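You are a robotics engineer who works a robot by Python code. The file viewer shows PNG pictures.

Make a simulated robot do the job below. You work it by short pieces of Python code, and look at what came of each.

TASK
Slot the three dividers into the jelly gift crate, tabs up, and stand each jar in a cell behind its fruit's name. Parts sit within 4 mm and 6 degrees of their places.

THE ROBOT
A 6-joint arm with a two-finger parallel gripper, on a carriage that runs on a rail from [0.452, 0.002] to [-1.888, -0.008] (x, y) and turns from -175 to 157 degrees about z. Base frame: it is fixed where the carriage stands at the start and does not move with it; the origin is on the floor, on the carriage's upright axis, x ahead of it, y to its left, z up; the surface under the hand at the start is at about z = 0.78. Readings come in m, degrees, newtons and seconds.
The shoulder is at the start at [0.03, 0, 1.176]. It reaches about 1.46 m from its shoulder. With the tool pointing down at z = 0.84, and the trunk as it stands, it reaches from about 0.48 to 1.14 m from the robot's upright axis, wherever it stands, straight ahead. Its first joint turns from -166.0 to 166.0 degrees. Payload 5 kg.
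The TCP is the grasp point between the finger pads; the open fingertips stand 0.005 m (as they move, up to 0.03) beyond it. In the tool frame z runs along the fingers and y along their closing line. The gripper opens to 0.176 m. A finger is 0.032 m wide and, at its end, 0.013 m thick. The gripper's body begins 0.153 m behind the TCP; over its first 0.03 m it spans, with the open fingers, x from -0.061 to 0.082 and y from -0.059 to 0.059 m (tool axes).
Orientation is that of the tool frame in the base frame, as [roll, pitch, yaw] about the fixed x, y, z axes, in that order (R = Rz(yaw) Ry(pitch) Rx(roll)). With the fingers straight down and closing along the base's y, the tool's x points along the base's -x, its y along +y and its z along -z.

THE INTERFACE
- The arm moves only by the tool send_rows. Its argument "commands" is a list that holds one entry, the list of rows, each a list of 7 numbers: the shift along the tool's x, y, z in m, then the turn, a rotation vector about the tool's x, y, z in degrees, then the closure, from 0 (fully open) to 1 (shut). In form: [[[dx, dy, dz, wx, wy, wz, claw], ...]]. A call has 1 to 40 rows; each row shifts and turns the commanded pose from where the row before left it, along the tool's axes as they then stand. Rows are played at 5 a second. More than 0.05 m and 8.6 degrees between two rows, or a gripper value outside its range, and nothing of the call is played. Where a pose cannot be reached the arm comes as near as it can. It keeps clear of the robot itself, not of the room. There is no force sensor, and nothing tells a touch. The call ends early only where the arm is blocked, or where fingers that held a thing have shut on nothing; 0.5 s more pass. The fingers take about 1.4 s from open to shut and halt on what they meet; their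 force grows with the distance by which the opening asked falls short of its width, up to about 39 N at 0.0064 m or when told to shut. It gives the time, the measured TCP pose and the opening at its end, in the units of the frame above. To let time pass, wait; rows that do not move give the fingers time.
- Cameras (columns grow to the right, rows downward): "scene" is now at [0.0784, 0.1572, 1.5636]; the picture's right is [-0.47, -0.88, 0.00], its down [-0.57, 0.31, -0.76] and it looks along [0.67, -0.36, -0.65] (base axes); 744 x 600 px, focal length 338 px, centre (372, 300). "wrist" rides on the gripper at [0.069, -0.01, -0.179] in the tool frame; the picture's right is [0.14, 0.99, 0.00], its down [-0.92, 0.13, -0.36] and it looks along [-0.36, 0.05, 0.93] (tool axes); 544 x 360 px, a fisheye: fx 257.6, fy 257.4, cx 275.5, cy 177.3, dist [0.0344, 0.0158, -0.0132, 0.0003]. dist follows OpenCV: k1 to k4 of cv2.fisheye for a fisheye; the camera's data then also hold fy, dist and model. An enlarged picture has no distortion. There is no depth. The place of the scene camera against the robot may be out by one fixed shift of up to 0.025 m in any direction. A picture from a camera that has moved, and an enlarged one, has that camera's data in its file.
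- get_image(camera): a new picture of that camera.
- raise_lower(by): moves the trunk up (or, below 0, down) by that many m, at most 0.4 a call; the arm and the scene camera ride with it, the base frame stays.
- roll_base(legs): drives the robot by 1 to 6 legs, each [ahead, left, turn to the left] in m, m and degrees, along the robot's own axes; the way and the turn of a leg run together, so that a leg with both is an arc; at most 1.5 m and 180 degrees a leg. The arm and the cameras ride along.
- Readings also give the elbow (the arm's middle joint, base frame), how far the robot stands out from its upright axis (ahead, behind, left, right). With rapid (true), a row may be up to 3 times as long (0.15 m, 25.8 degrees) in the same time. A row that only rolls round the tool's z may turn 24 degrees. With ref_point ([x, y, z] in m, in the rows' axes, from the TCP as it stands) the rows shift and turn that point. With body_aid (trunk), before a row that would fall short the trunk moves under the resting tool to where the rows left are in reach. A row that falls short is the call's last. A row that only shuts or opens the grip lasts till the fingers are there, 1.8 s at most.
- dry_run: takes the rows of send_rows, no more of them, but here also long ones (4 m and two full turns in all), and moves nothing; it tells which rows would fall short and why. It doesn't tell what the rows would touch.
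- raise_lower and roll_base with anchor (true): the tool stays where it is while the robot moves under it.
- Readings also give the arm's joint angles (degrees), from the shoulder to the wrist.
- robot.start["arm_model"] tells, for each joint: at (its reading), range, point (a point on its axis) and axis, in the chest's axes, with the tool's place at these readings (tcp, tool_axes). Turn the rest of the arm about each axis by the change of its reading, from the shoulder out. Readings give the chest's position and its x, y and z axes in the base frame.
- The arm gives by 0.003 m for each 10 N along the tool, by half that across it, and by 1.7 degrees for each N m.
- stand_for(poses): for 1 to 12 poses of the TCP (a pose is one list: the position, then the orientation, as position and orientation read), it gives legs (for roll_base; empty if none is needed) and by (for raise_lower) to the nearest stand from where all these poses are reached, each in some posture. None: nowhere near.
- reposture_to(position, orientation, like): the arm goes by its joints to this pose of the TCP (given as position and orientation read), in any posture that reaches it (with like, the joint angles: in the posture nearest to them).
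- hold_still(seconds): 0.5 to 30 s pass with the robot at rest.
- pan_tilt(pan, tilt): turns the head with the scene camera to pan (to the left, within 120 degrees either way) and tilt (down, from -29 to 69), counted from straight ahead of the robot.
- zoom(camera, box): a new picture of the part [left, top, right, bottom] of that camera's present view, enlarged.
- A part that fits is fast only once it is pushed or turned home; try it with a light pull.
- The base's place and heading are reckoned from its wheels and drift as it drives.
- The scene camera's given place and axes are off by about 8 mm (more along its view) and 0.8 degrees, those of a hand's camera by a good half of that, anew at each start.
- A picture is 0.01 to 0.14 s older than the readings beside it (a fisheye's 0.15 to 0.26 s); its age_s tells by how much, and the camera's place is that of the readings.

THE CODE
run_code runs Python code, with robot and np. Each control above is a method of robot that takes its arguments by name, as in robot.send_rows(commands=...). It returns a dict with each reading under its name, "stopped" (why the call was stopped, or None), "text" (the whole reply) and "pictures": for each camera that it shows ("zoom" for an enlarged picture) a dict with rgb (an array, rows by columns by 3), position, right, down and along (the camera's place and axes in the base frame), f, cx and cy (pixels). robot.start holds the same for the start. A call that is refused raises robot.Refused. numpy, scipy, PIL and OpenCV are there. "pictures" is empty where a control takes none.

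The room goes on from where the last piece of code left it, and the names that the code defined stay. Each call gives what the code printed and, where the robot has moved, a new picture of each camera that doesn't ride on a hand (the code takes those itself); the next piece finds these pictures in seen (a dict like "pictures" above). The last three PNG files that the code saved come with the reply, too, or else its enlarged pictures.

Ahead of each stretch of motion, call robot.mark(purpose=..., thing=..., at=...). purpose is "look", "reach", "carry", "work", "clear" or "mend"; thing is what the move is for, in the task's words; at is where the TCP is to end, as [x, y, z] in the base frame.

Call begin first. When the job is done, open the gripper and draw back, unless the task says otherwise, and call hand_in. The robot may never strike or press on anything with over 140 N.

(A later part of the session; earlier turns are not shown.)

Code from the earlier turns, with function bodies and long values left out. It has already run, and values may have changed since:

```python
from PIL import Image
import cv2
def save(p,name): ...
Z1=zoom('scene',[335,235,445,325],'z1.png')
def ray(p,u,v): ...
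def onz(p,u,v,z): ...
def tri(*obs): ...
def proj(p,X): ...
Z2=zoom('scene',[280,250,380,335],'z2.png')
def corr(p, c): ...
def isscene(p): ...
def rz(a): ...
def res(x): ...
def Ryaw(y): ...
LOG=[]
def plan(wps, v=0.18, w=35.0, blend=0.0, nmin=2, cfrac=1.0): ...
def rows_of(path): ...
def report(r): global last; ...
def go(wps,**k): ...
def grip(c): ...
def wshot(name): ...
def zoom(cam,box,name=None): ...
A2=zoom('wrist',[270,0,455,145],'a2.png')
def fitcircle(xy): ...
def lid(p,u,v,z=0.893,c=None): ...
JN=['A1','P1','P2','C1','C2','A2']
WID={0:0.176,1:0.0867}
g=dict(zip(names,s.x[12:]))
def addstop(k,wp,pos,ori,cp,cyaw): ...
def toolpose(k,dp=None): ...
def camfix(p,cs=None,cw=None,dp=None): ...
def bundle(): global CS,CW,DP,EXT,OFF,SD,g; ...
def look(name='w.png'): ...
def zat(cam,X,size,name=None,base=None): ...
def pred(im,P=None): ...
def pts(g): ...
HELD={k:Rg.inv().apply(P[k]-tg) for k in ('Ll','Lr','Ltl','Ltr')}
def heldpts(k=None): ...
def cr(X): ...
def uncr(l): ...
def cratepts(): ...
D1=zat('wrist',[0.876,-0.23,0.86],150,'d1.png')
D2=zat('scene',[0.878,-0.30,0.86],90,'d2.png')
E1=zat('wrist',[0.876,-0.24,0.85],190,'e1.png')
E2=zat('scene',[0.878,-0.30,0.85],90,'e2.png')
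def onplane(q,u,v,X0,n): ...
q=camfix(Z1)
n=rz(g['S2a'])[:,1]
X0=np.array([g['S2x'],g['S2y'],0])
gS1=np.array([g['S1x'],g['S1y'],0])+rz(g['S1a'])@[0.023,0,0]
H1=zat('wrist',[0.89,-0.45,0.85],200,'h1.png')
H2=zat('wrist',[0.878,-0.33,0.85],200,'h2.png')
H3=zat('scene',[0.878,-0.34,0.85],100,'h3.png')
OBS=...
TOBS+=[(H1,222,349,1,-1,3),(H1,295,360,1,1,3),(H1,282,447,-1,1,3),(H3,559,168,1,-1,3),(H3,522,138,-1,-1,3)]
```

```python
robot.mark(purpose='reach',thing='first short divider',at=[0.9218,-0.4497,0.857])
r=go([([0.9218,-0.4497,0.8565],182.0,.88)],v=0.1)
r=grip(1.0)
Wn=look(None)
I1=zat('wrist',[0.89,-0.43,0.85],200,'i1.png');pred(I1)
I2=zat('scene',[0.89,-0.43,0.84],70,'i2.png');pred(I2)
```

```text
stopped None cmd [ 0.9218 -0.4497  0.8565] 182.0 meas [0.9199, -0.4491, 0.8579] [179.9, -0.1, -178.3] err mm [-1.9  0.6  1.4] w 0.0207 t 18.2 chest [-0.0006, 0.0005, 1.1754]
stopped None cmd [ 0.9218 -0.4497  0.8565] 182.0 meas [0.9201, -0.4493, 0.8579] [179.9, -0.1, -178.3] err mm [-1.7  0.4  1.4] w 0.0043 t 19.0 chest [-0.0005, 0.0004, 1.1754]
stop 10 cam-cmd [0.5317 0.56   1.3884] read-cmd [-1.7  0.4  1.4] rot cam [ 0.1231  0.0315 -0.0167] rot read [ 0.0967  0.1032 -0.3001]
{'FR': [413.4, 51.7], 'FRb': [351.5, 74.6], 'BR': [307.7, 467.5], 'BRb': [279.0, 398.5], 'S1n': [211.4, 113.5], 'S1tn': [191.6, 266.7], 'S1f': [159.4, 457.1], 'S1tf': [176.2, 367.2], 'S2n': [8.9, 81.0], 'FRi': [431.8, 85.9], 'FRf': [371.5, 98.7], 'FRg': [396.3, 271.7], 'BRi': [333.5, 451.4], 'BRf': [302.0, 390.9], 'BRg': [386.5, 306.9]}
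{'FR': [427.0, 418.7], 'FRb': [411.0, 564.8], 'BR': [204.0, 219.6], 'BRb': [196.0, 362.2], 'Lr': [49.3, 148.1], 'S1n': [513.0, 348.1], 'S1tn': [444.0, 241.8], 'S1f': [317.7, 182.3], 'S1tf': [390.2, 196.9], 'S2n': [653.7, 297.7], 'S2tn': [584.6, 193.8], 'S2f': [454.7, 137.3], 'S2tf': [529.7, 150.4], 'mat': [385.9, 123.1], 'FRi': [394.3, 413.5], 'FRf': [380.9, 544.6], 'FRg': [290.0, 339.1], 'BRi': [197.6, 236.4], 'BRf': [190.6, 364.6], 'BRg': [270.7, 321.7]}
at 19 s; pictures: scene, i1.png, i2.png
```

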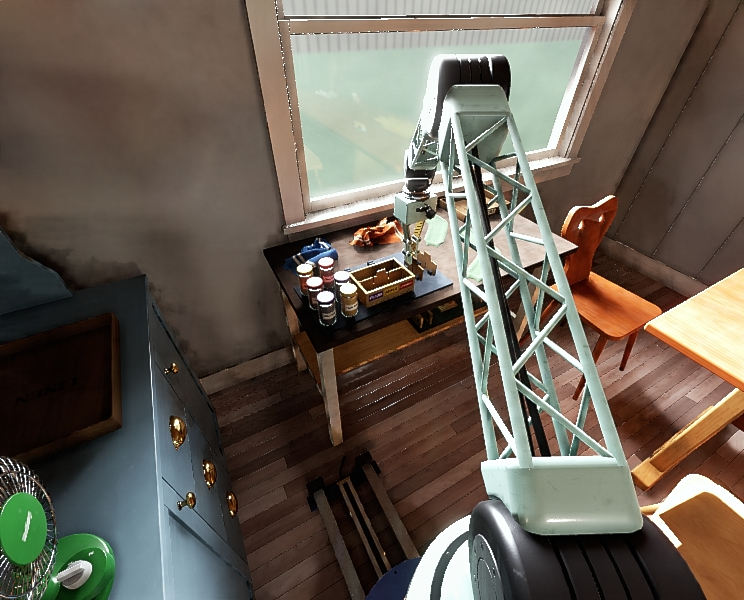

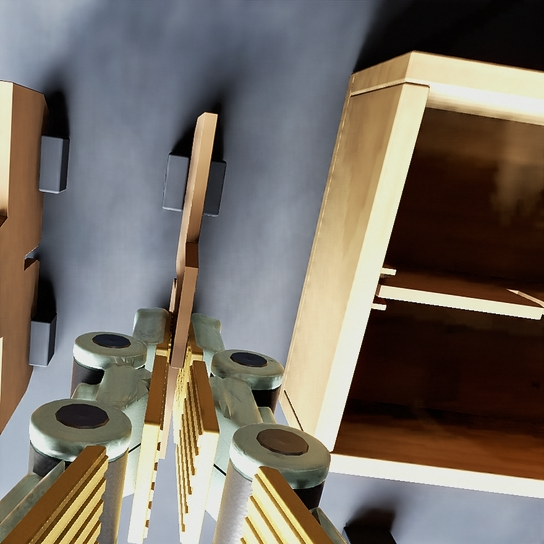

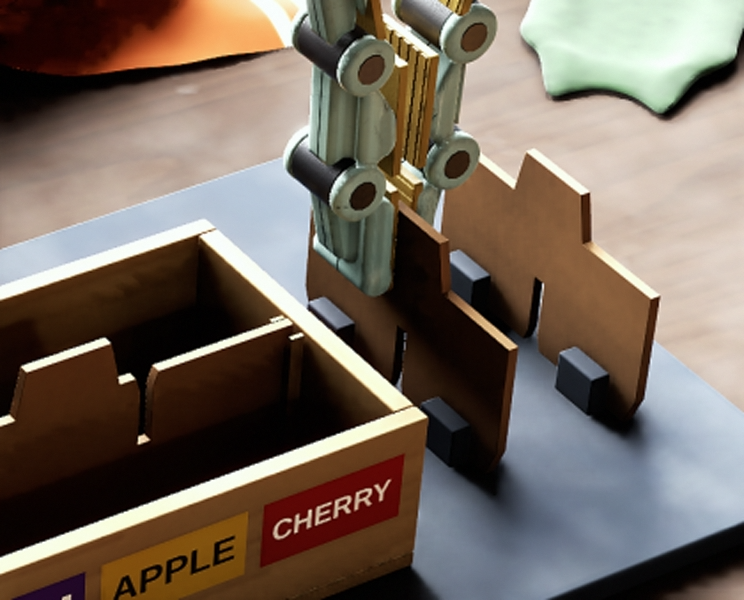

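```python
def holdS(S):
    global HELD
    tg,Rg=toolpose(len(LOG));P=pts(g)
    HELD={k:Rg.inv().apply(P[S+k]-tg) for k in ('n','f','tn','tf')}
    for k in ('n','f'): HELD[k+'b']=Rg.inv().apply(np.r_[P[S+k][:2],g['zm']]-tg)
    print(HELD)
    for k in HELD: HELD[k][1]=0
    HELD['sb']=(HELD['nb']+HELD['fb'])/2;HELD['st']=HELD['sb']-[0,0,0.0285]
LONG=heldpts(6)
holdS('S1')
T=uncr([0.023,-0.0305,0])-[0,0.0003,0];print(T)
robot.mark(purpose='carry',thing='first short divider',at=[T[0],T[1],0.863])
r=go([([0.9218,-0.4497,0.942],182.0,1),([T[0],T[1],0.942],182.0,1),([T[0],T[1],0.9225],182.0,1)],v=0.14,blend=0.018)
Wn=look(None)
for k,X in heldpts().items(): print(k,cr(X))
SL_={'slot-':uncr([0,-0.0305,0.85]),'slot+':uncr([0,0.0307,0.85]),'slotb-':uncr([0,-0.0305,0.8215]),'slotb+':uncr([0,0.0307,0.8215])}
J1=zat('wrist',[0.855,-0.33,0.86],120,'j1.png');pred(J1,{**cratepts(),**heldpts(),**SL_})
J2=zat('scene',[0.878,-0.33,0.86],70,'j2.png');pred(J2,{**cratepts(),**heldpts(),**SL_})
J3=zat('wrist',[0.86,-0.30,0.86],230,'j3.png');pred(J3,{**cratepts(),**heldpts(),**SL_})
```

```text
{'n': array([ 0.0808, -0.0002,  0.0139]), 'f': array([-0.035 , -0.0001,  0.0139]), 'tn': array([ 0.0387, -0.0001, -0.0041]), 'tf': array([ 0.0071, -0.0001, -0.0041]), 'nb': array([ 0.0808, -0.0003,  0.0701]), 'fb': array([-0.0351, -0.0002,  0.07  ])}
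[ 0.9028 -0.3311  0.    ]
stopped None cmd [ 0.9028 -0.3311  0.9225] 182.0 meas [0.9011, -0.3315, 0.923] [179.9, -0.1, -178.3] err mm [-1.7 -0.4  0.5] w 0.0043 t 21.6 chest [-0.0005, 0.0004, 1.1753]
stop 11 cam-cmd [ 0.3259  1.0666 -0.3834] read-cmd [-1.7358 -0.3919  0.5   ] rot cam [ 0.1258  0.0921 -0.109 ] rot read [ 0.0967  0.1032 -0.3001]
hn [-0.0581 -0.0303  0.909 ]
hf [ 0.0577 -0.0306  0.9089]
htn [-0.016  -0.0305  0.927 ]
htf [ 0.0156 -0.0306  0.927 ]
hnb [-0.0582 -0.0302  0.8529]
hfb [ 0.0577 -0.0305  0.8528]
hsb [-0.0003 -0.0303  0.8528]
hst [-0.0002 -0.0304  0.8813]
{'FRb': [25.3, 72.8], 'FRi': [8.5, 91.2], 'FRf': [47.4, 106.0], 'FRg': [16.6, 336.2], 'BRf': [17.5, 520.1], 'BRg': [13.3, 384.2], 'hn': [292.3, 123.4], 'htn': [257.3, 390.7], 'hnb': [276.8, 134.4], 'hsb': [238.1, 395.4], 'hst': [239.7, 422.2], 'slot-': [237.2, 394.1], 'slot+': [485.4, 428.5], 'slotb-': [235.7, 372.9], 'slotb+': [460.6, 404.4]}
{'FR': [650.2, 365.6], 'FRb': [634.2, 511.7], 'FL': [129.1, 557.7], 'BR': [427.2, 166.5], 'BRb': [419.2, 309.1], 'FRi': [617.5, 360.4], 'FRf': [604.1, 491.5], 'FRg': [513.2, 286.0], 'FLi': [138.5, 536.0], 'FLg': [70.2, 442.0], 'BRi': [420.8, 183.3], 'BRf': [413.8, 311.5], 'BRg': [493.9, 268.6], 'BLg': [52.8, 422.5], 'hn': [474.6, 260.5], 'hf': [280.5, 83.3], 'htn': [403.6, 145.4], 'htf': [350.1, 97.4], 'hnb': [464.6, 405.2], 'hfb': [277.0, 224.3], 'hsb': [367.8, 311.8], 'hst': [371.1, 240.4], 'slot-': [367.5, 318.2], 'slot+': [207.3, 374.2], 'slotb-': [364.4, 387.1], 'slotb+': [206.7, 443.6]}
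{'FR': [51.1, 182.3], 'FRb': [73.7, 193.7], 'FL': [442.2, 242.5], 'FLb': [387.7, 241.7], 'BR': [38.8, 436.3], 'BRb': [60.2, 402.1], 'BL': [364.9, 477.5], 'BLb': [331.0, 437.4], 'FRi': [66.0, 202.0], 'FRf': [83.6, 208.7], 'FRg': [69.7, 312.9], 'FLi': [422.5, 256.2], 'FLf': [376.6, 253.1], 'FLg': [379.8, 356.4], 'BRi': [52.7, 425.9], 'BRf': [70.1, 396.2], 'BRg': [68.2, 334.7], 'BLi': [356.2, 464.7], 'BLf': [326.4, 429.8], 'BLg': [373.5, 376.7], 'hn': [194.5, 216.6], 'hf': [153.1, 488.2], 'htn': [178.7, 337.6], 'htf': [166.4, 417.1], 'hnb': [187.5, 221.6], 'hfb': [155.2, 439.8], 'hsb': [170.0, 339.8], 'hst': [170.7, 351.9], 'slot-': [169.6, 339.1], 'slot+': [282.0, 354.7], 'slotb-': [168.9, 329.6], 'slotb+': [270.7, 343.8]}
at 22 s; pictures: scene, j1.png, j2.png, j3.png
```

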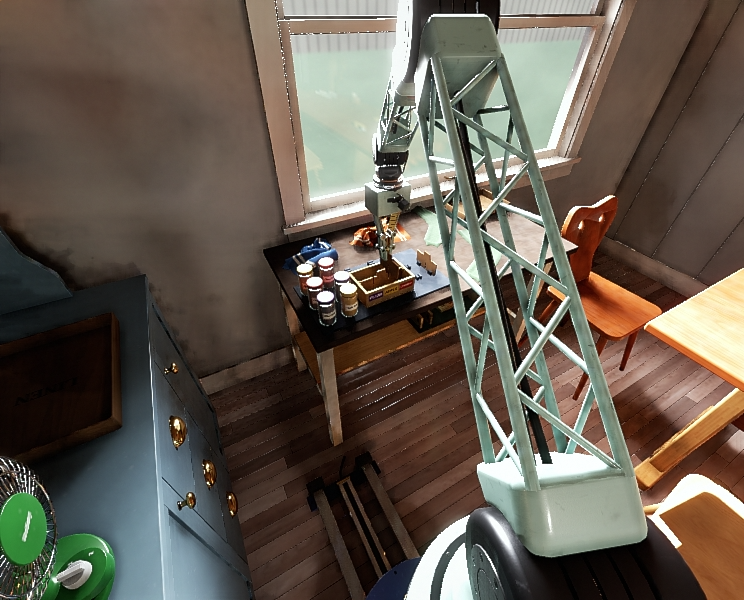

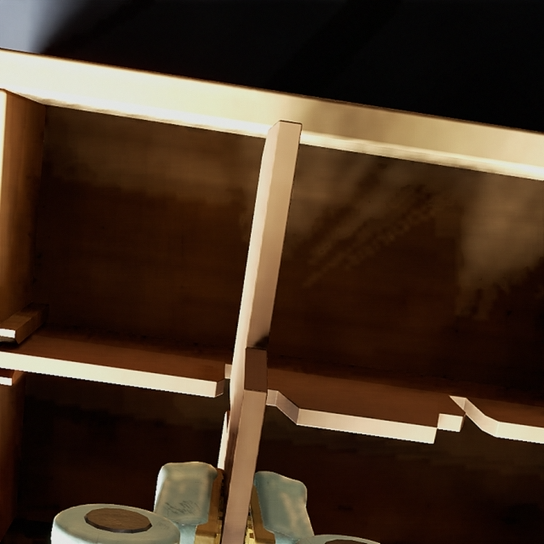

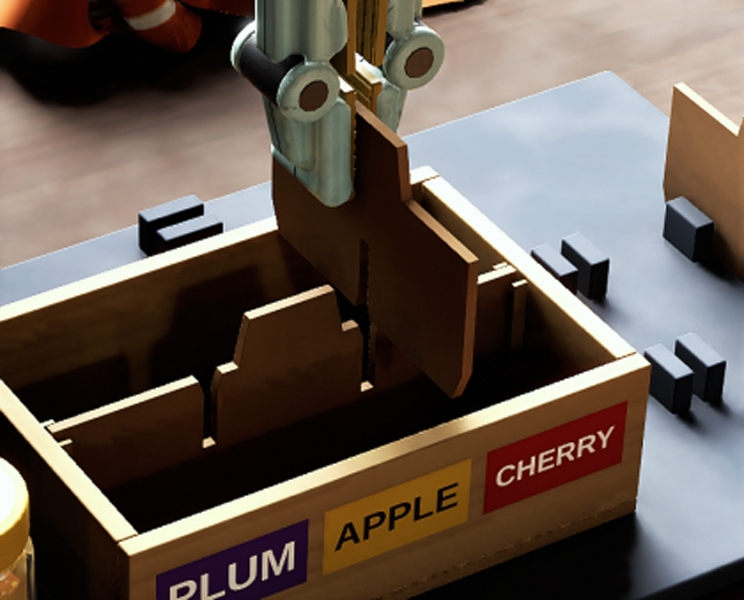

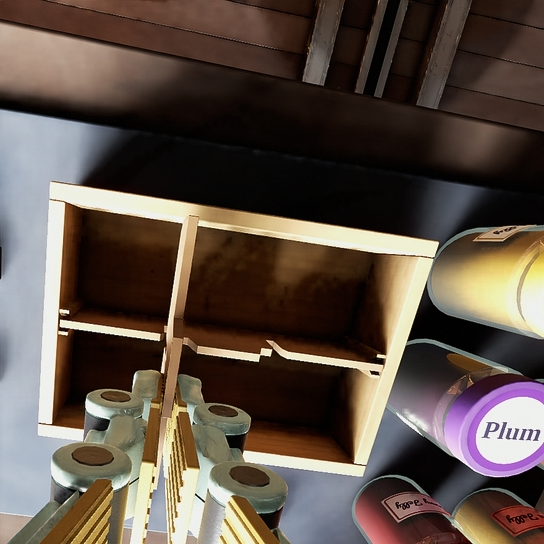

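```python
T=T+[0,-0.0008,0]
robot.mark(purpose='carry',thing='first short divider',at=[T[0],T[1],0.8625])
r=go([([T[0],T[1],0.9195],182.05,1),([T[0],T[1],0.8625],182.05,1)],v=0.05)
Wn=look(None)
for k,X in heldpts().items(): print(k,cr(X))
K1=zat('wrist',[0.86,-0.32,0.85],200,'k1.png');pred(K1,{**cratepts(),**heldpts(),**SL_})
K2=zat('scene',[0.878,-0.32,0.85],80,'k2.png');pred(K2,{**cratepts(),**heldpts(),**SL_})
```

```text
stopped None cmd [ 0.9028 -0.3319  0.8625] 182.05 meas [0.902, -0.3322, 0.8634] [-180.0, 0.1, -178.3] err mm [-0.8 -0.3  0.9] w 0.0043 t 23.7 chest [-0.0005, 0.0004, 1.1754]
stop 12 cam-cmd [-1.0877 -0.2508  1.3429] read-cmd [-0.8358 -0.2919  0.9   ] rot cam [ 0.0003 -0.0359 -0.096 ] rot read [ 0.0033 -0.0999 -0.35  ]
hn [-0.0583 -0.0315  0.8494]
hf [ 0.0576 -0.0317  0.8495]
htn [-0.0162 -0.0316  0.8674]
htf [ 0.0155 -0.0316  0.8675]
hnb [-0.0582 -0.0315  0.7932]
hfb [ 0.0576 -0.0317  0.7934]
hsb [-0.0003 -0.0316  0.7933]
hst [-0.0003 -0.0316  0.8218]
{'FR': [15.3, 101.1], 'FRb': [60.7, 123.9], 'FLb': [543.4, 198.6], 'BR': [4.8, 501.3], 'BRb': [44.5, 437.1], 'BLb': [447.1, 488.9], 'FRi': [40.4, 133.9], 'FRf': [75.8, 147.1], 'FRg': [49.8, 312.4], 'FLf': [527.3, 216.2], 'FLg': [541.9, 380.8], 'BRi': [26.1, 485.8], 'BRf': [58.6, 429.6], 'BRg': [48.1, 346.3], 'BLf': [441.6, 479.1], 'BLg': [530.4, 412.0], 'hn': [234.3, 165.7], 'hf': [182.8, 503.2], 'htn': [214.7, 316.1], 'htf': [199.4, 414.8], 'hnb': [225.6, 171.8], 'hfb': [185.4, 443.1], 'hsb': [203.9, 318.7], 'hst': [204.8, 333.8], 'slot-': [209.1, 354.0], 'slot+': [387.5, 378.5], 'slotb-': [207.6, 334.8], 'slotb+': [365.1, 356.7]}
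{'FR': [643.3, 329.5], 'FRb': [629.3, 457.3], 'FL': [187.4, 497.6], 'BR': [448.3, 155.3], 'BRb': [441.2, 280.0], 'BL': [13.5, 300.1], 'BLb': [20.4, 427.6], 'FRi': [614.7, 324.9], 'FRf': [603.0, 439.6], 'FRg': [523.4, 259.8], 'FLi': [195.6, 478.5], 'FLf': [196.5, 595.2], 'FLg': [135.9, 396.3], 'BRi': [442.6, 169.9], 'BRf': [436.5, 282.1], 'BRg': [506.6, 244.6], 'BLi': [40.8, 304.6], 'BLf': [46.2, 419.1], 'BLg': [120.6, 379.2], 'hn': [483.6, 370.7], 'hf': [319.4, 211.9], 'htn': [423.5, 271.5], 'htf': [378.3, 228.5], 'hnb': [475.4, 488.6], 'hfb': [316.5, 327.4], 'hsb': [393.5, 405.5], 'hst': [396.2, 347.1], 'slot-': [395.9, 288.0], 'slot+': [255.8, 337.0], 'slotb-': [393.3, 348.3], 'slotb+': [255.3, 397.7]}
at 24 s; pictures: scene, k1.png, k2.png
```

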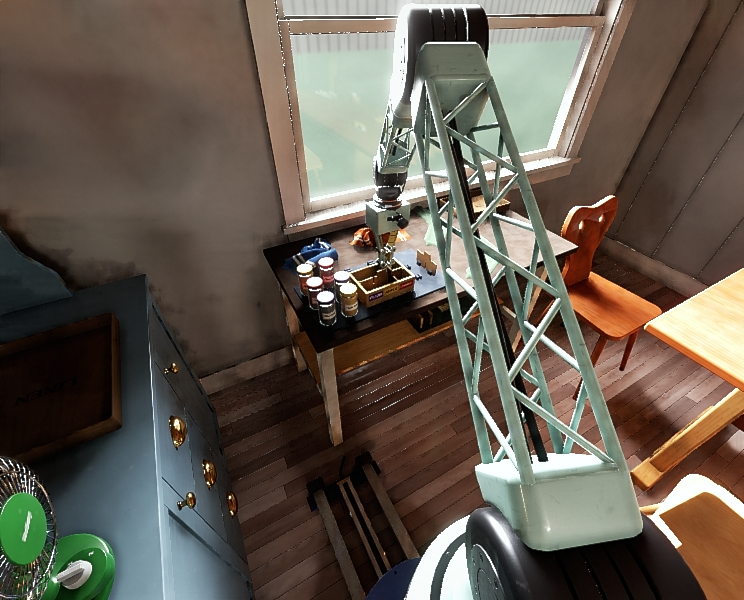

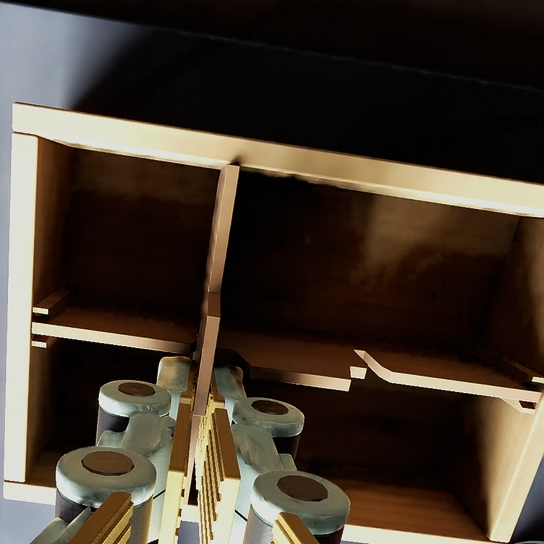

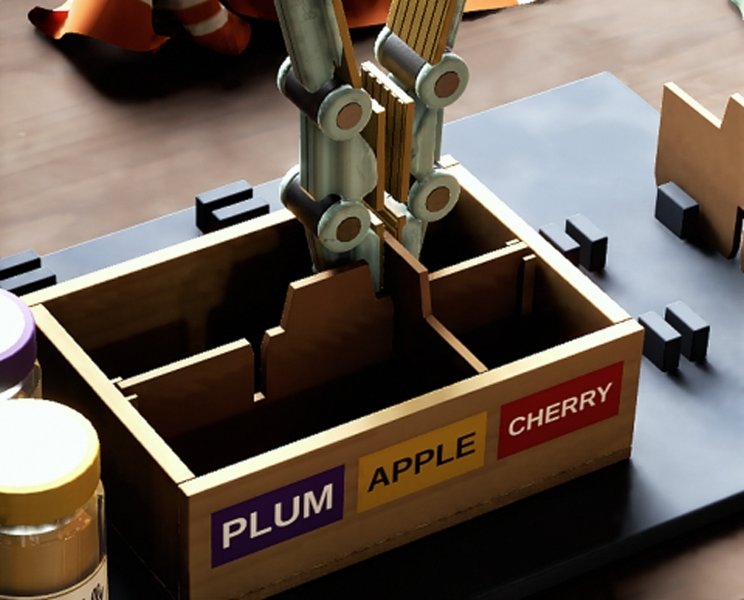

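```python
SH1=heldpts()
robot.mark(purpose='clear',thing='first short divider',at=[T[0],T[1],0.92])
grip(0.86)
gS2=np.array([g['S2x'],g['S2y'],0])+rz(0.035)@[0.023,0,0]-[0,0.0003,0]
robot.mark(purpose='reach',thing='second short divider',at=[gS2[0],gS2[1],0.8565])
r=go([([T[0],T[1],0.922],182.05,.86),([gS2[0],gS2[1],0.922],182.0,.86),([gS2[0],gS2[1],0.8565],182.0,.86)],v=0.14,blend=0.022)
r=grip(1.0)
Wn=look(None)
L1=zat('wrist',[0.89,-0.49,0.85],200,'l1.png');pred(L1)
L2=zat('scene',[0.89,-0.41,0.84],100,'l2.png');pred(L2,{**pts(g),**SH1})
```

```text
stopped None cmd [ 0.9028 -0.3319  0.8625] 182.05 meas [0.9019, -0.3322, 0.8633] [-180.0, 0.1, -178.3] err mm [-0.9 -0.3  0.8] w 0.0249 t 24.5 chest [-0.0005, 0.0004, 1.1754]
stopped None cmd [ 0.9235 -0.5094  0.8565] 182.0 meas [0.9245, -0.5086, 0.8555] [-180.0, 0.0, -178.3] err mm [ 1.   0.8 -1. ] w 0.0249 t 27.7 chest [-0.0004, 0.0003, 1.1754]
stopped None cmd [ 0.9235 -0.5094  0.8565] 182.0 meas [0.9245, -0.5086, 0.8558] [-180.0, 0.0, -178.3] err mm [ 1.   0.8 -0.7] w 0.0038 t 28.4 chest [-0.0005, 0.0004, 1.1754]
stop 15 cam-cmd [ 0.1717 -0.5094  0.292 ] read-cmd [ 1.0316  0.7956 -0.7   ] rot cam [-0.0143  0.0042 -0.1302] rot read [-0.  -0.  -0.3]
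{'FRb': [503.4, 107.9], 'BR': [467.3, 496.5], 'BRb': [405.1, 424.0], 'S1n': [405.7, 152.8], 'S1tn': [388.2, 303.7], 'S1f': [317.7, 486.0], 'S1tf': [361.2, 400.9], 'S2n': [210.0, 121.7], 'S2tn': [189.7, 274.9], 'S2f': [156.9, 465.3], 'S2tf': [174.0, 375.4], 'FRf': [525.2, 132.0], 'BRi': [494.5, 480.9], 'BRf': [431.9, 417.0]}
{'FR': [439.9, 371.6], 'FRb': [428.7, 473.4], 'FL': [76.8, 505.5], 'BR': [284.5, 232.8], 'BRb': [279.0, 332.2], 'Lr': [176.7, 183.0], 'Ltr': [53.7, 191.7], 'S1n': [499.9, 322.4], 'S1tn': [451.8, 248.3], 'S1f': [363.8, 206.8], 'S1tf': [414.3, 217.0], 'S2n': [597.9, 287.2], 'S2tn': [549.7, 214.8], 'S2f': [459.2, 175.5], 'S2tf': [511.5, 184.6], 'mat': [411.3, 165.6], 'tip2': [109.4, 69.1], 'tip3': [64.7, 25.8], 'FRi': [417.2, 367.9], 'FRf': [407.8, 459.3], 'FRg': [344.4, 316.1], 'FLi': [83.3, 490.3], 'FLf': [84.0, 583.2], 'FLg': [35.7, 424.8], 'BRi': [280.1, 244.5], 'BRf': [275.1, 333.9], 'BRg': [331.0, 303.9], 'BLg': [23.6, 411.2], 'hn': [312.7, 404.4], 'hf': [181.9, 278.0], 'htn': [264.8, 325.4], 'htf': [228.8, 291.1], 'hnb': [306.2, 498.3], 'hfb': [179.6, 369.9], 'hsb': [240.9, 432.2], 'hst': [243.1, 385.6]}
at 28 s; pictures: scene, l1.png, l2.png
```

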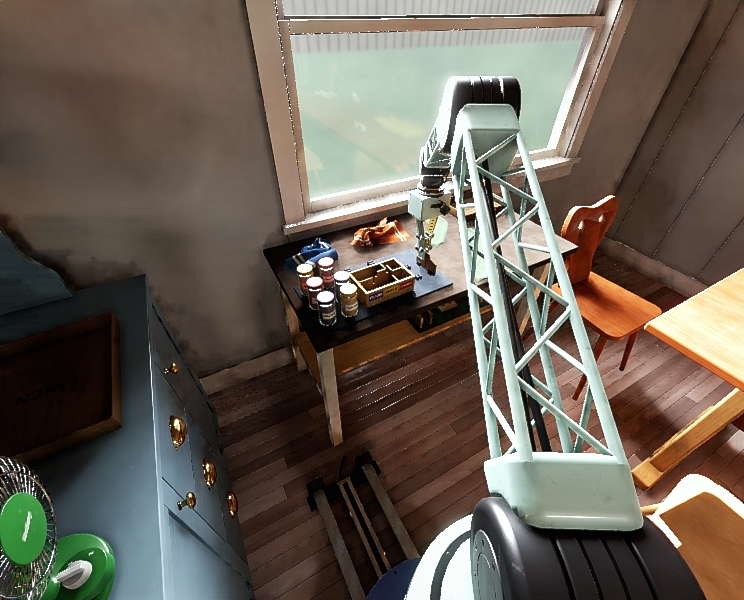

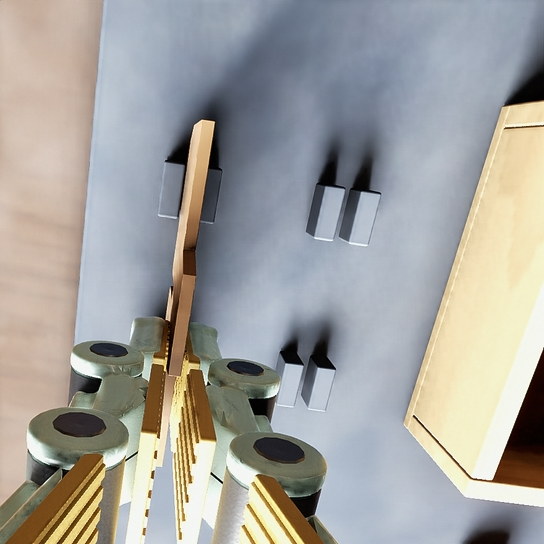

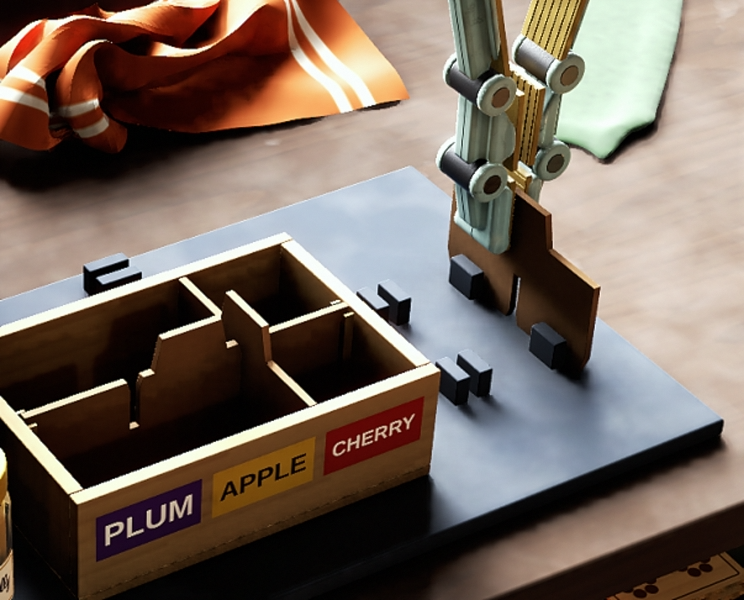

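```python
holdS('S2')
T2=T+rz(g['ca'])@[0.0003,0.0612,0];print(T2)
robot.mark(purpose='carry',thing='second short divider',at=[T2[0],T2[1],0.862])
r=go([([gS2[0],gS2[1],0.955],182.0,1),([T2[0],T2[1],0.955],182.1,1),([T2[0],T2[1],0.922],182.1,1)],v=0.16,blend=0.02)
Wn=look(None)
for k,X in heldpts().items(): print(k,cr(X))
M1=zat('wrist',[0.855,-0.28,0.86],120,'m1.png');pred(M1,{**cratepts(),**heldpts(),**SL_})
M2=zat('scene',[0.878,-0.29,0.86],70,'m2.png');pred(M2,{**cratepts(),**heldpts(),**SL_})
M3=zat('wrist',[0.86,-0.30,0.86],230,'m3.png');pred(M3,{**cratepts(),**heldpts(),**SL_})
```

```text
{'n': array([0.0813, 0.0002, 0.0131]), 'f': array([-0.0346,  0.    ,  0.0131]), 'tn': array([ 0.0392,  0.0001, -0.0049]), 'tf': array([ 0.0076,  0.0001, -0.0049]), 'nb': array([0.0813, 0.0002, 0.0692]), 'fb': array([-0.0346,  0.0001,  0.0692])}
[ 0.901  -0.2707  0.    ]
stopped None cmd [ 0.901  -0.2707  0.922 ] 182.1 meas [0.9001, -0.2696, 0.9225] [-180.0, 0.1, -178.3] err mm [-0.9  1.1  0.5] w 0.0038 t 31.9 chest [-0.0006, 0.0004, 1.1754]
stop 16 cam-cmd [-0.9083 -0.1505  0.4842] read-cmd [-0.8516  1.1363  0.5   ] rot cam [ 0.0423 -0.063  -0.1953] rot read [ 0.0033 -0.0999 -0.4   ]
hn [-0.0584  0.0301  0.9094]
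hf [0.0575 0.0298 0.9095]
htn [-0.0163  0.03    0.9274]
htf [0.0153 0.0299 0.9275]
hnb [-0.0583  0.0302  0.8532]
hfb [0.0575 0.0299 0.8534]
hsb [-0.0004  0.03    0.8533]
hst [-0.0004  0.03    0.8818]
{'FLf': [539.4, 167.7], 'FLg': [519.9, 396.7], 'BLg': [509.6, 443.0], 'hn': [349.0, 117.9], 'htn': [313.7, 388.1], 'hnb': [333.2, 129.6], 'hsb': [294.2, 393.3], 'hst': [295.8, 420.1], 'slot-': [40.4, 356.8], 'slot+': [296.6, 392.5], 'slotb-': [63.5, 338.5], 'slotb+': [294.9, 371.0]}
{'FL': [246.0, 525.8], 'BR': [544.1, 134.6], 'BRb': [536.1, 277.2], 'BL': [47.2, 300.2], 'BLb': [55.2, 445.9], 'FRi': [734.4, 328.5], 'FRf': [721.0, 459.6], 'FRg': [630.1, 254.1], 'FLi': [255.4, 504.1], 'FLg': [187.1, 410.1], 'BRi': [537.7, 151.4], 'BRf': [530.7, 279.6], 'BRg': [610.8, 236.7], 'BLi': [78.4, 305.2], 'BLf': [84.6, 436.1], 'BLg': [169.7, 390.6], 'hn': [425.0, 286.1], 'hf': [237.7, 100.9], 'htn': [354.8, 167.5], 'htf': [303.2, 117.4], 'hnb': [420.2, 431.6], 'hfb': [239.1, 242.9], 'hsb': [326.7, 334.2], 'hst': [327.5, 262.3], 'slot-': [484.4, 286.3], 'slot+': [324.2, 342.3], 'slotb-': [481.3, 355.2], 'slotb+': [323.6, 411.7]}
{'FR': [92.1, 168.7], 'FRb': [141.9, 184.4], 'FL': [499.4, 231.5], 'FLb': [467.1, 234.3], 'BR': [102.5, 432.5], 'BRb': [143.3, 399.9], 'BL': [440.0, 475.5], 'BLb': [422.4, 436.5], 'FRi': [109.1, 189.3], 'FRf': [151.0, 199.7], 'FRg': [123.6, 304.8], 'FLi': [480.2, 245.8], 'FLf': [454.5, 245.8], 'FLg': [445.6, 350.1], 'BRi': [115.8, 421.7], 'BRf': [151.0, 393.5], 'BRg': [124.1, 327.3], 'BLi': [430.0, 462.1], 'BLf': [415.4, 428.4], 'BLg': [440.9, 371.1], 'hn': [367.7, 223.0], 'hf': [325.6, 499.2], 'htn': [351.6, 346.1], 'htf': [339.1, 426.9], 'hnb': [360.5, 228.4], 'hfb': [327.7, 450.1], 'hsb': [342.7, 348.5], 'hst': [343.5, 360.7], 'slot-': [227.2, 331.9], 'slot+':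 [343.8, 348.1], 'slotb-': [237.7, 323.5], 'slotb+': [343.1, 338.3]}
at 32 s; pictures: scene, m1.png, m2.png, m3.png
```

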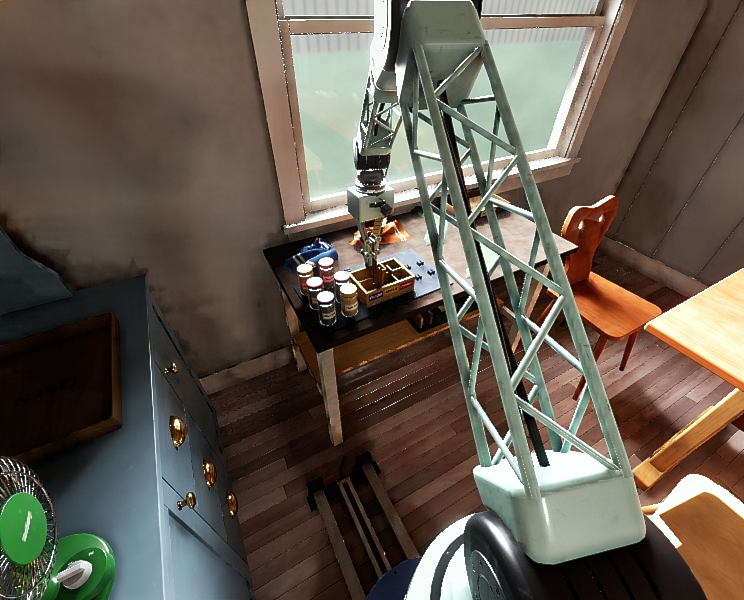

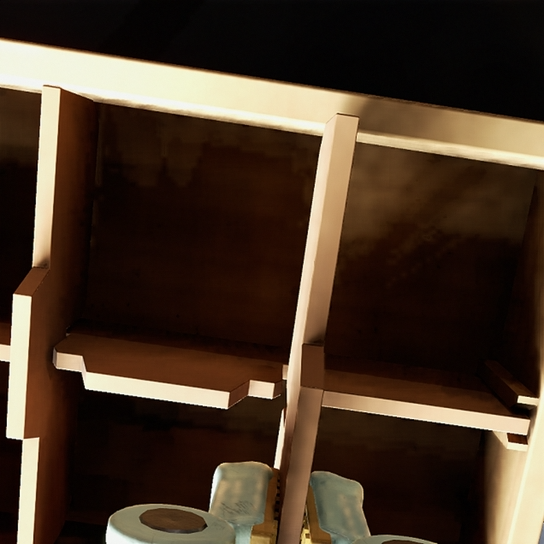

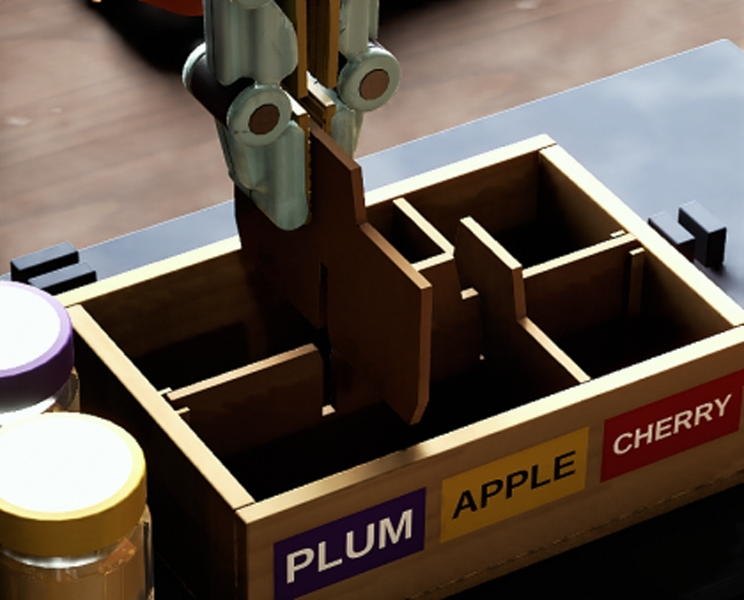

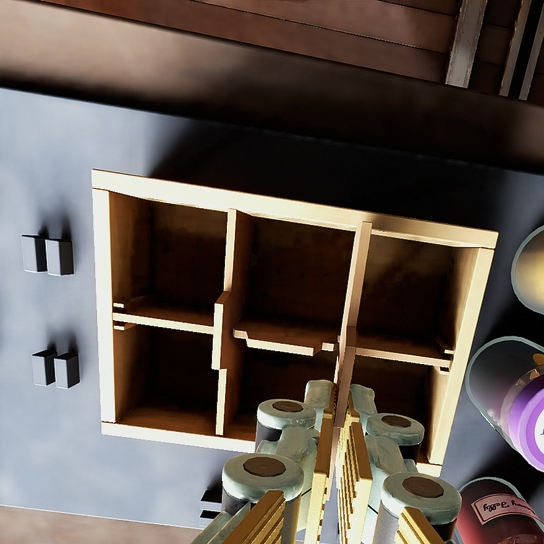

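```python
T2=T2+[0.0009,0,0]
robot.mark(purpose='carry',thing='second short divider',at=[T2[0],T2[1],0.8617])
r=go([([T2[0],T2[1],0.919],182.15,1),([T2[0],T2[1],0.8617],182.15,1)],v=0.05)
Wn=look(None)
for k,X in heldpts().items(): print(k,cr(X))
N1=zat('wrist',[0.86,-0.295,0.85],260,'n1.png');pred(N1,{**cratepts(),**heldpts()})
N2=zat('scene',[0.878,-0.30,0.85],80,'n2.png');pred(N2,{**cratepts(),**heldpts()})
N3=zat('wrist',[0.89,-0.13,0.86],200,'n3.png');pred(N3)
```

```text
stopped None cmd [ 0.9019 -0.2707  0.8617] 182.15 meas [0.9009, -0.2706, 0.8624] [-180.0, 0.0, -178.3] err mm [-1.   0.1  0.7] w 0.0038 t 34.2 chest [-0.0006, 0.0004, 1.1754]
stop 17 cam-cmd [-0.0213  0.1792  0.2382] read-cmd [-0.9516  0.1363  0.7   ] rot cam [-0.0395 -0.1223 -0.2573] rot read [-0.   -0.   -0.45]
hn [-0.0573  0.0299  0.849 ]
hf [0.0586 0.0296 0.8492]
htn [-0.0152  0.0298  0.8671]
htf [0.0164 0.0297 0.8671]
hnb [-0.0571  0.0299  0.7928]
hfb [0.0587 0.0296 0.7931]
hsb [0.0008 0.0297 0.793 ]
hst [0.0007 0.0297 0.8215]
{'FR': [46.4, 132.0], 'FRb': [118.7, 155.4], 'FL': [516.4, 205.0], 'FLb': [470.5, 209.5], 'BR': [73.8, 426.1], 'BRb': [127.6, 383.4], 'BL': [442.0, 471.2], 'BLb': [419.1, 420.8], 'FRi': [67.4, 156.2], 'FRf': [128.1, 171.8], 'FRg': [90.8, 287.9], 'FLi': [493.9, 221.4], 'FLf': [457.2, 221.9], 'FLg': [451.2, 337.8], 'BRi': [87.8, 414.8], 'BRf': [134.7, 377.6], 'BRg': [92.5, 312.8], 'BLi': [431.4, 457.4], 'BLf': [412.2, 413.3], 'BLg': [445.4, 360.6], 'hn': [355.9, 204.4], 'hf': [319.4, 443.4], 'htn': [342.0, 310.9], 'htf': [331.2, 380.9], 'hnb': [349.7, 209.0], 'hfb': [321.3, 400.9], 'hsb': [334.3, 313.0], 'hst': [335.0, 323.5]}
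{'FR': [687.4, 315.4], 'FRb': [673.5, 442.3], 'FL': [234.9, 482.3], 'BR': [493.8, 142.5], 'BRb': [486.9, 266.3], 'BL': [62.3, 286.3], 'BLb': [69.2, 412.9], 'FRi': [659.1, 310.9], 'FRf': [647.5, 424.7], 'FRg': [568.4, 246.3], 'FLi': [243.0, 463.4], 'FLf': [243.9, 579.2], 'FLg': [183.7, 381.7], 'BRi': [488.2, 157.1], 'BRf': [482.1, 268.4], 'BRg': [551.7, 231.1], 'BLi': [89.3, 290.7], 'BLf': [94.7, 404.3], 'BLg': [168.6, 364.8], 'hn': [385.0, 407.9], 'hf': [228.2, 243.8], 'htn': [326.2, 306.7], 'htf': [283.0, 262.2], 'hnb': [381.3, 525.4], 'hfb': [229.5, 359.0], 'hsb': [303.0, 439.6], 'hst': [303.5, 381.4]}
{'FL': [82.4, 57.4], 'FLb': [39.7, 61.7], 'BL': [13.3, 305.0], 'A1': [262.2, 108.1], 'P1': [451.9, 136.9], 'P2': [162.4, 267.5], 'C1': [334.8, 319.5], 'C2': [113.6, 434.5], 'A2': [251.0, 448.9], 'tip0': [1.4, 494.3], 'tip1': [27.1, 428.7], 'FLi': [61.5, 72.7], 'FLf': [27.4, 73.1], 'FLg': [21.8, 180.9], 'BLi': [3.4, 292.1], 'BLg': [16.4, 202.2]}
at 34 s; pictures: scene, n1.png, n2.png, n3.png
```

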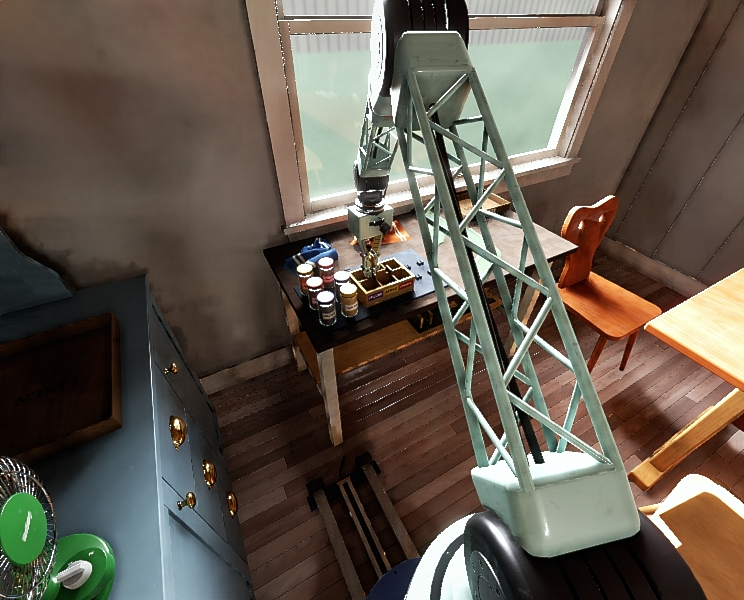

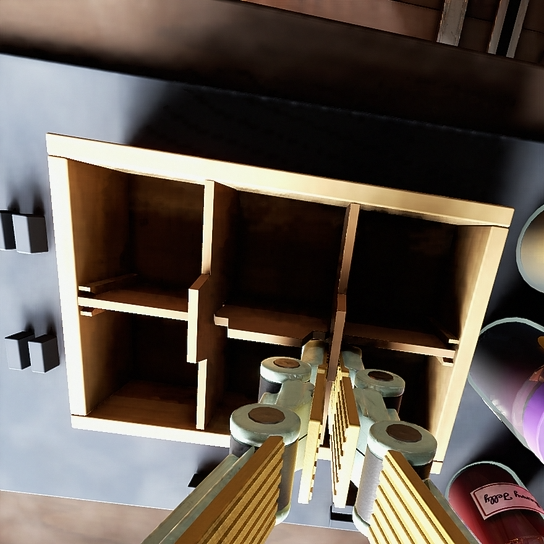

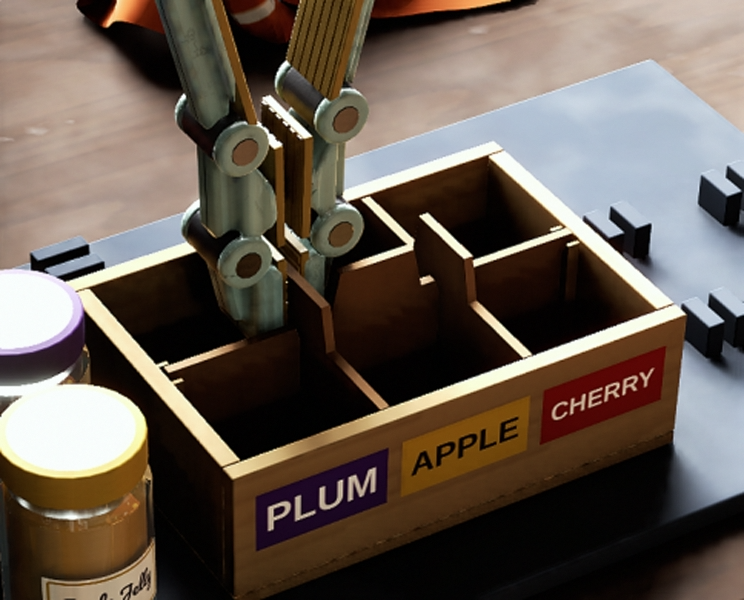

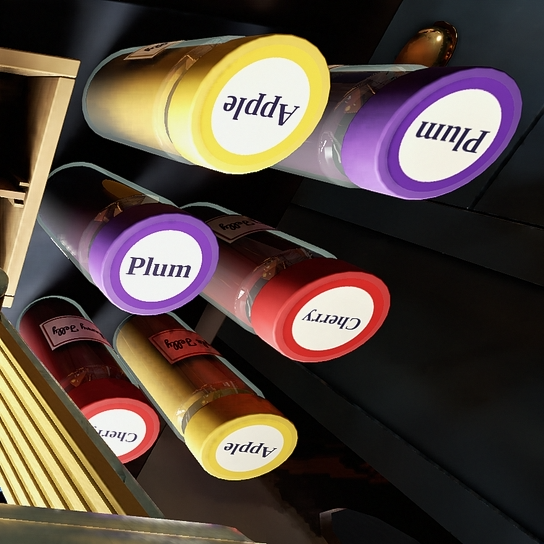

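```python
def lid(p,X):
    q=camfix(p);u,v=proj(q,X)[0]
    im=p['rgb'].astype(int);m=((im.min(2)>170)&(im.max(2)-im.min(2)<38)).astype(np.uint8)
    cs,_=cv2.findContours(m,cv2.RETR_EXTERNAL,cv2.CHAIN_APPROX_NONE)
    cs=[k for k in cs if cv2.pointPolygonTest(cv2.convexHull(k),(float(u),float(v)),False)>0]
    k=max(cs,key=cv2.contourArea)[:,0].astype(float)+.5
    xy=np.array([onz(q,a,b,X[2])[:2] for a,b in k]);c_,r,e=fitcircle(xy)
    return proj(q,np.r_[c_,X[2]])[0],c_,r,e
P=pts(g)
for j in ['A1','P1','P2','C1','A2']:
    uv,c_,r_,e=lid(N3,P[j]);print(j,uv,c_,r_,e)
    if e<0.0004: OBS.append((j,N3,uv[0],uv[1]))
OBS+=[('FR',N1,47,133),('FL',N1,514,209),('BR',N1,72,427),('FL',N3,80,60.5),('BL',N3,12,307)]
bundle()
def overlay(p,circles,name,sc=2):
    q=camfix(p);im=cv2.resize(p['rgb'],None,fx=sc,fy=sc,interpolation=cv2.INTER_CUBIC);im=(255*(im/255.)**0.7).astype(np.uint8);t=np.linspace(0,2*np.pi,48,endpoint=False)
    for c_,r_,col in circles:
        for u,v in proj(q,np.array(c_)+r_*np.c_[np.cos(t),np.sin(t),0*t]): cv2.circle(im,(int(u*sc),int(v*sc)),1,col,-1)
    Image.fromarray(im).save(name)
P=pts(g)
cir=[c for j in JN for c in [(P[j]-[0,0,.002],.025,(0,255,0)),(P[j]-[0,0,.014],.025,(0,255,255)),(np.r_[P[j][:2],g['zm']+.003],.0262,(255,0,0))]]
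overlay(A2,cir,'o1.png');overlay(Z2,cir,'o2.png')
```

```text
A1 [259.825  108.3475] [ 0.8185 -0.15  ] 0.0171427881353893 0.00010982427137280122
P1 [449.0944 137.5206] [ 0.8158 -0.0723] 0.017423427772366197 0.00011713684072272504
P2 [160.5118 267.2755] [ 0.8887 -0.1594] 0.017315972951241213 0.00014081596227744406
C1 [332.3796 319.5601] [ 0.9005 -0.0693] 0.017178022690182218 0.00015340393980886038
A2 [249.3156 449.0182] [ 0.9853 -0.0663] 0.016660018466832075 0.00023212783405947917
CS [-0.0077  0.0221 -0.0079 -0.0097  0.0014 -0.0036] CW [-0.0002 -0.0031 -0.0006 -0.0001  0.0001 -0.0034] [0.0003 0.0004 0.0008 0.0012 0.0012 0.0018] OFF [0.     0.0001 0.0006] rms 0.7744058615683121
{0: np.float64(0.00496808990885078), 1: np.float64(0.027665275592242224), 2: np.float64(0.027489809496762576), 3: np.float64(0.028973905189822062)} {0: array([ 0.0004, -0.0005,  0.    , -0.0007, -0.0005,  0.0019]), 1: array([ 0.0001,  0.0004,  0.0008,  0.0001, -0.0002,  0.0004]), 2: array([ 0.0008, -0.0001,  0.0004, -0.0005,  0.0004, -0.004 ]), 5: array([-0.0009,  0.    ,  0.0004,  0.0002,  0.0001, -0.0001]), 6: array([ 0.0001,  0.0004,  0.0007,  0.    , -0.0001, -0.0002]), 8: array([0.0003, 0.0001, 0.001 , 0.0006, 0.0005, 0.0001]), 17: array([-0.0007,  0.0005,  0.0007,  0.0002,  0.0005,  0.0001])}
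cx 0.8789(0.3); cy -0.3012(0.3); ca 0.0349(1.9); cL 0.1944(0.3); cW 0.1328(0.3); zt 0.8488(0.9); zm 0.7873(1.2); Lx 1.0178(0.4); Ly -0.2862(0.4); La 0.0345(2.9); LL 0.1768(0.5); zd 0.8435(1.0); ztab 0.8616(1.0); tw 0.0316(0.2); S1x 0.8987(0.4); S1y -0.4503(0.4); S1a 0.0348(3.6); SL 0.1159(0.4); S2x 0.9005(0.5); S2y -0.5100(0.5); S2a 0.0304(5.1); zj 0.8878(1.0); mx 1.0505(0.9); my -0.5440(0.8); A1x 0.8182(0.5); A1y -0.1491(0.5); P1x 0.8154(0.6); P1y -0.0713(0.6); P2x 0.8886(0.5); P2y -0.1586(0.5); C1x 0.9004(0.6); C1y -0.0682(0.6); C2x 0.9882(0.7); C2y -0.1432(0.5); A2x 0.9852(0.7); A2y -0.0654(0.6); wt 0.0076(0.1); zf 0.7939(1.1); gx -0.0002(0.2); gw 0.0116(0.3); gz 0.8473(1.0); gd 0.0051(0.2)
[('FLb', 8, [-1.9, 0.7]), ('FLb', 9, [-1.6, 0.4]), ('Ltl', 16, [1.9, 0.1]), ('Lr', 76, [-1.5, -0.5]), ('BRf', 88, [1.6, -0.2]), ('FL', 116, [0.5, -2.2]), ('tip', 127, [3.1, 0.7]), ('tip', 128, [1.9, 2.9]), ('tip', 129, [-2.7, 0.0]), ('tip', 130, [-2.7, 0.3]), ('tip', 133, [1.6, 1.1]), ('tip', 134, [-1.6, 0.8]), ('tip', 138, [-0.4, -3.9])]
at 34 s; pictures: o1.png, o2.png
```

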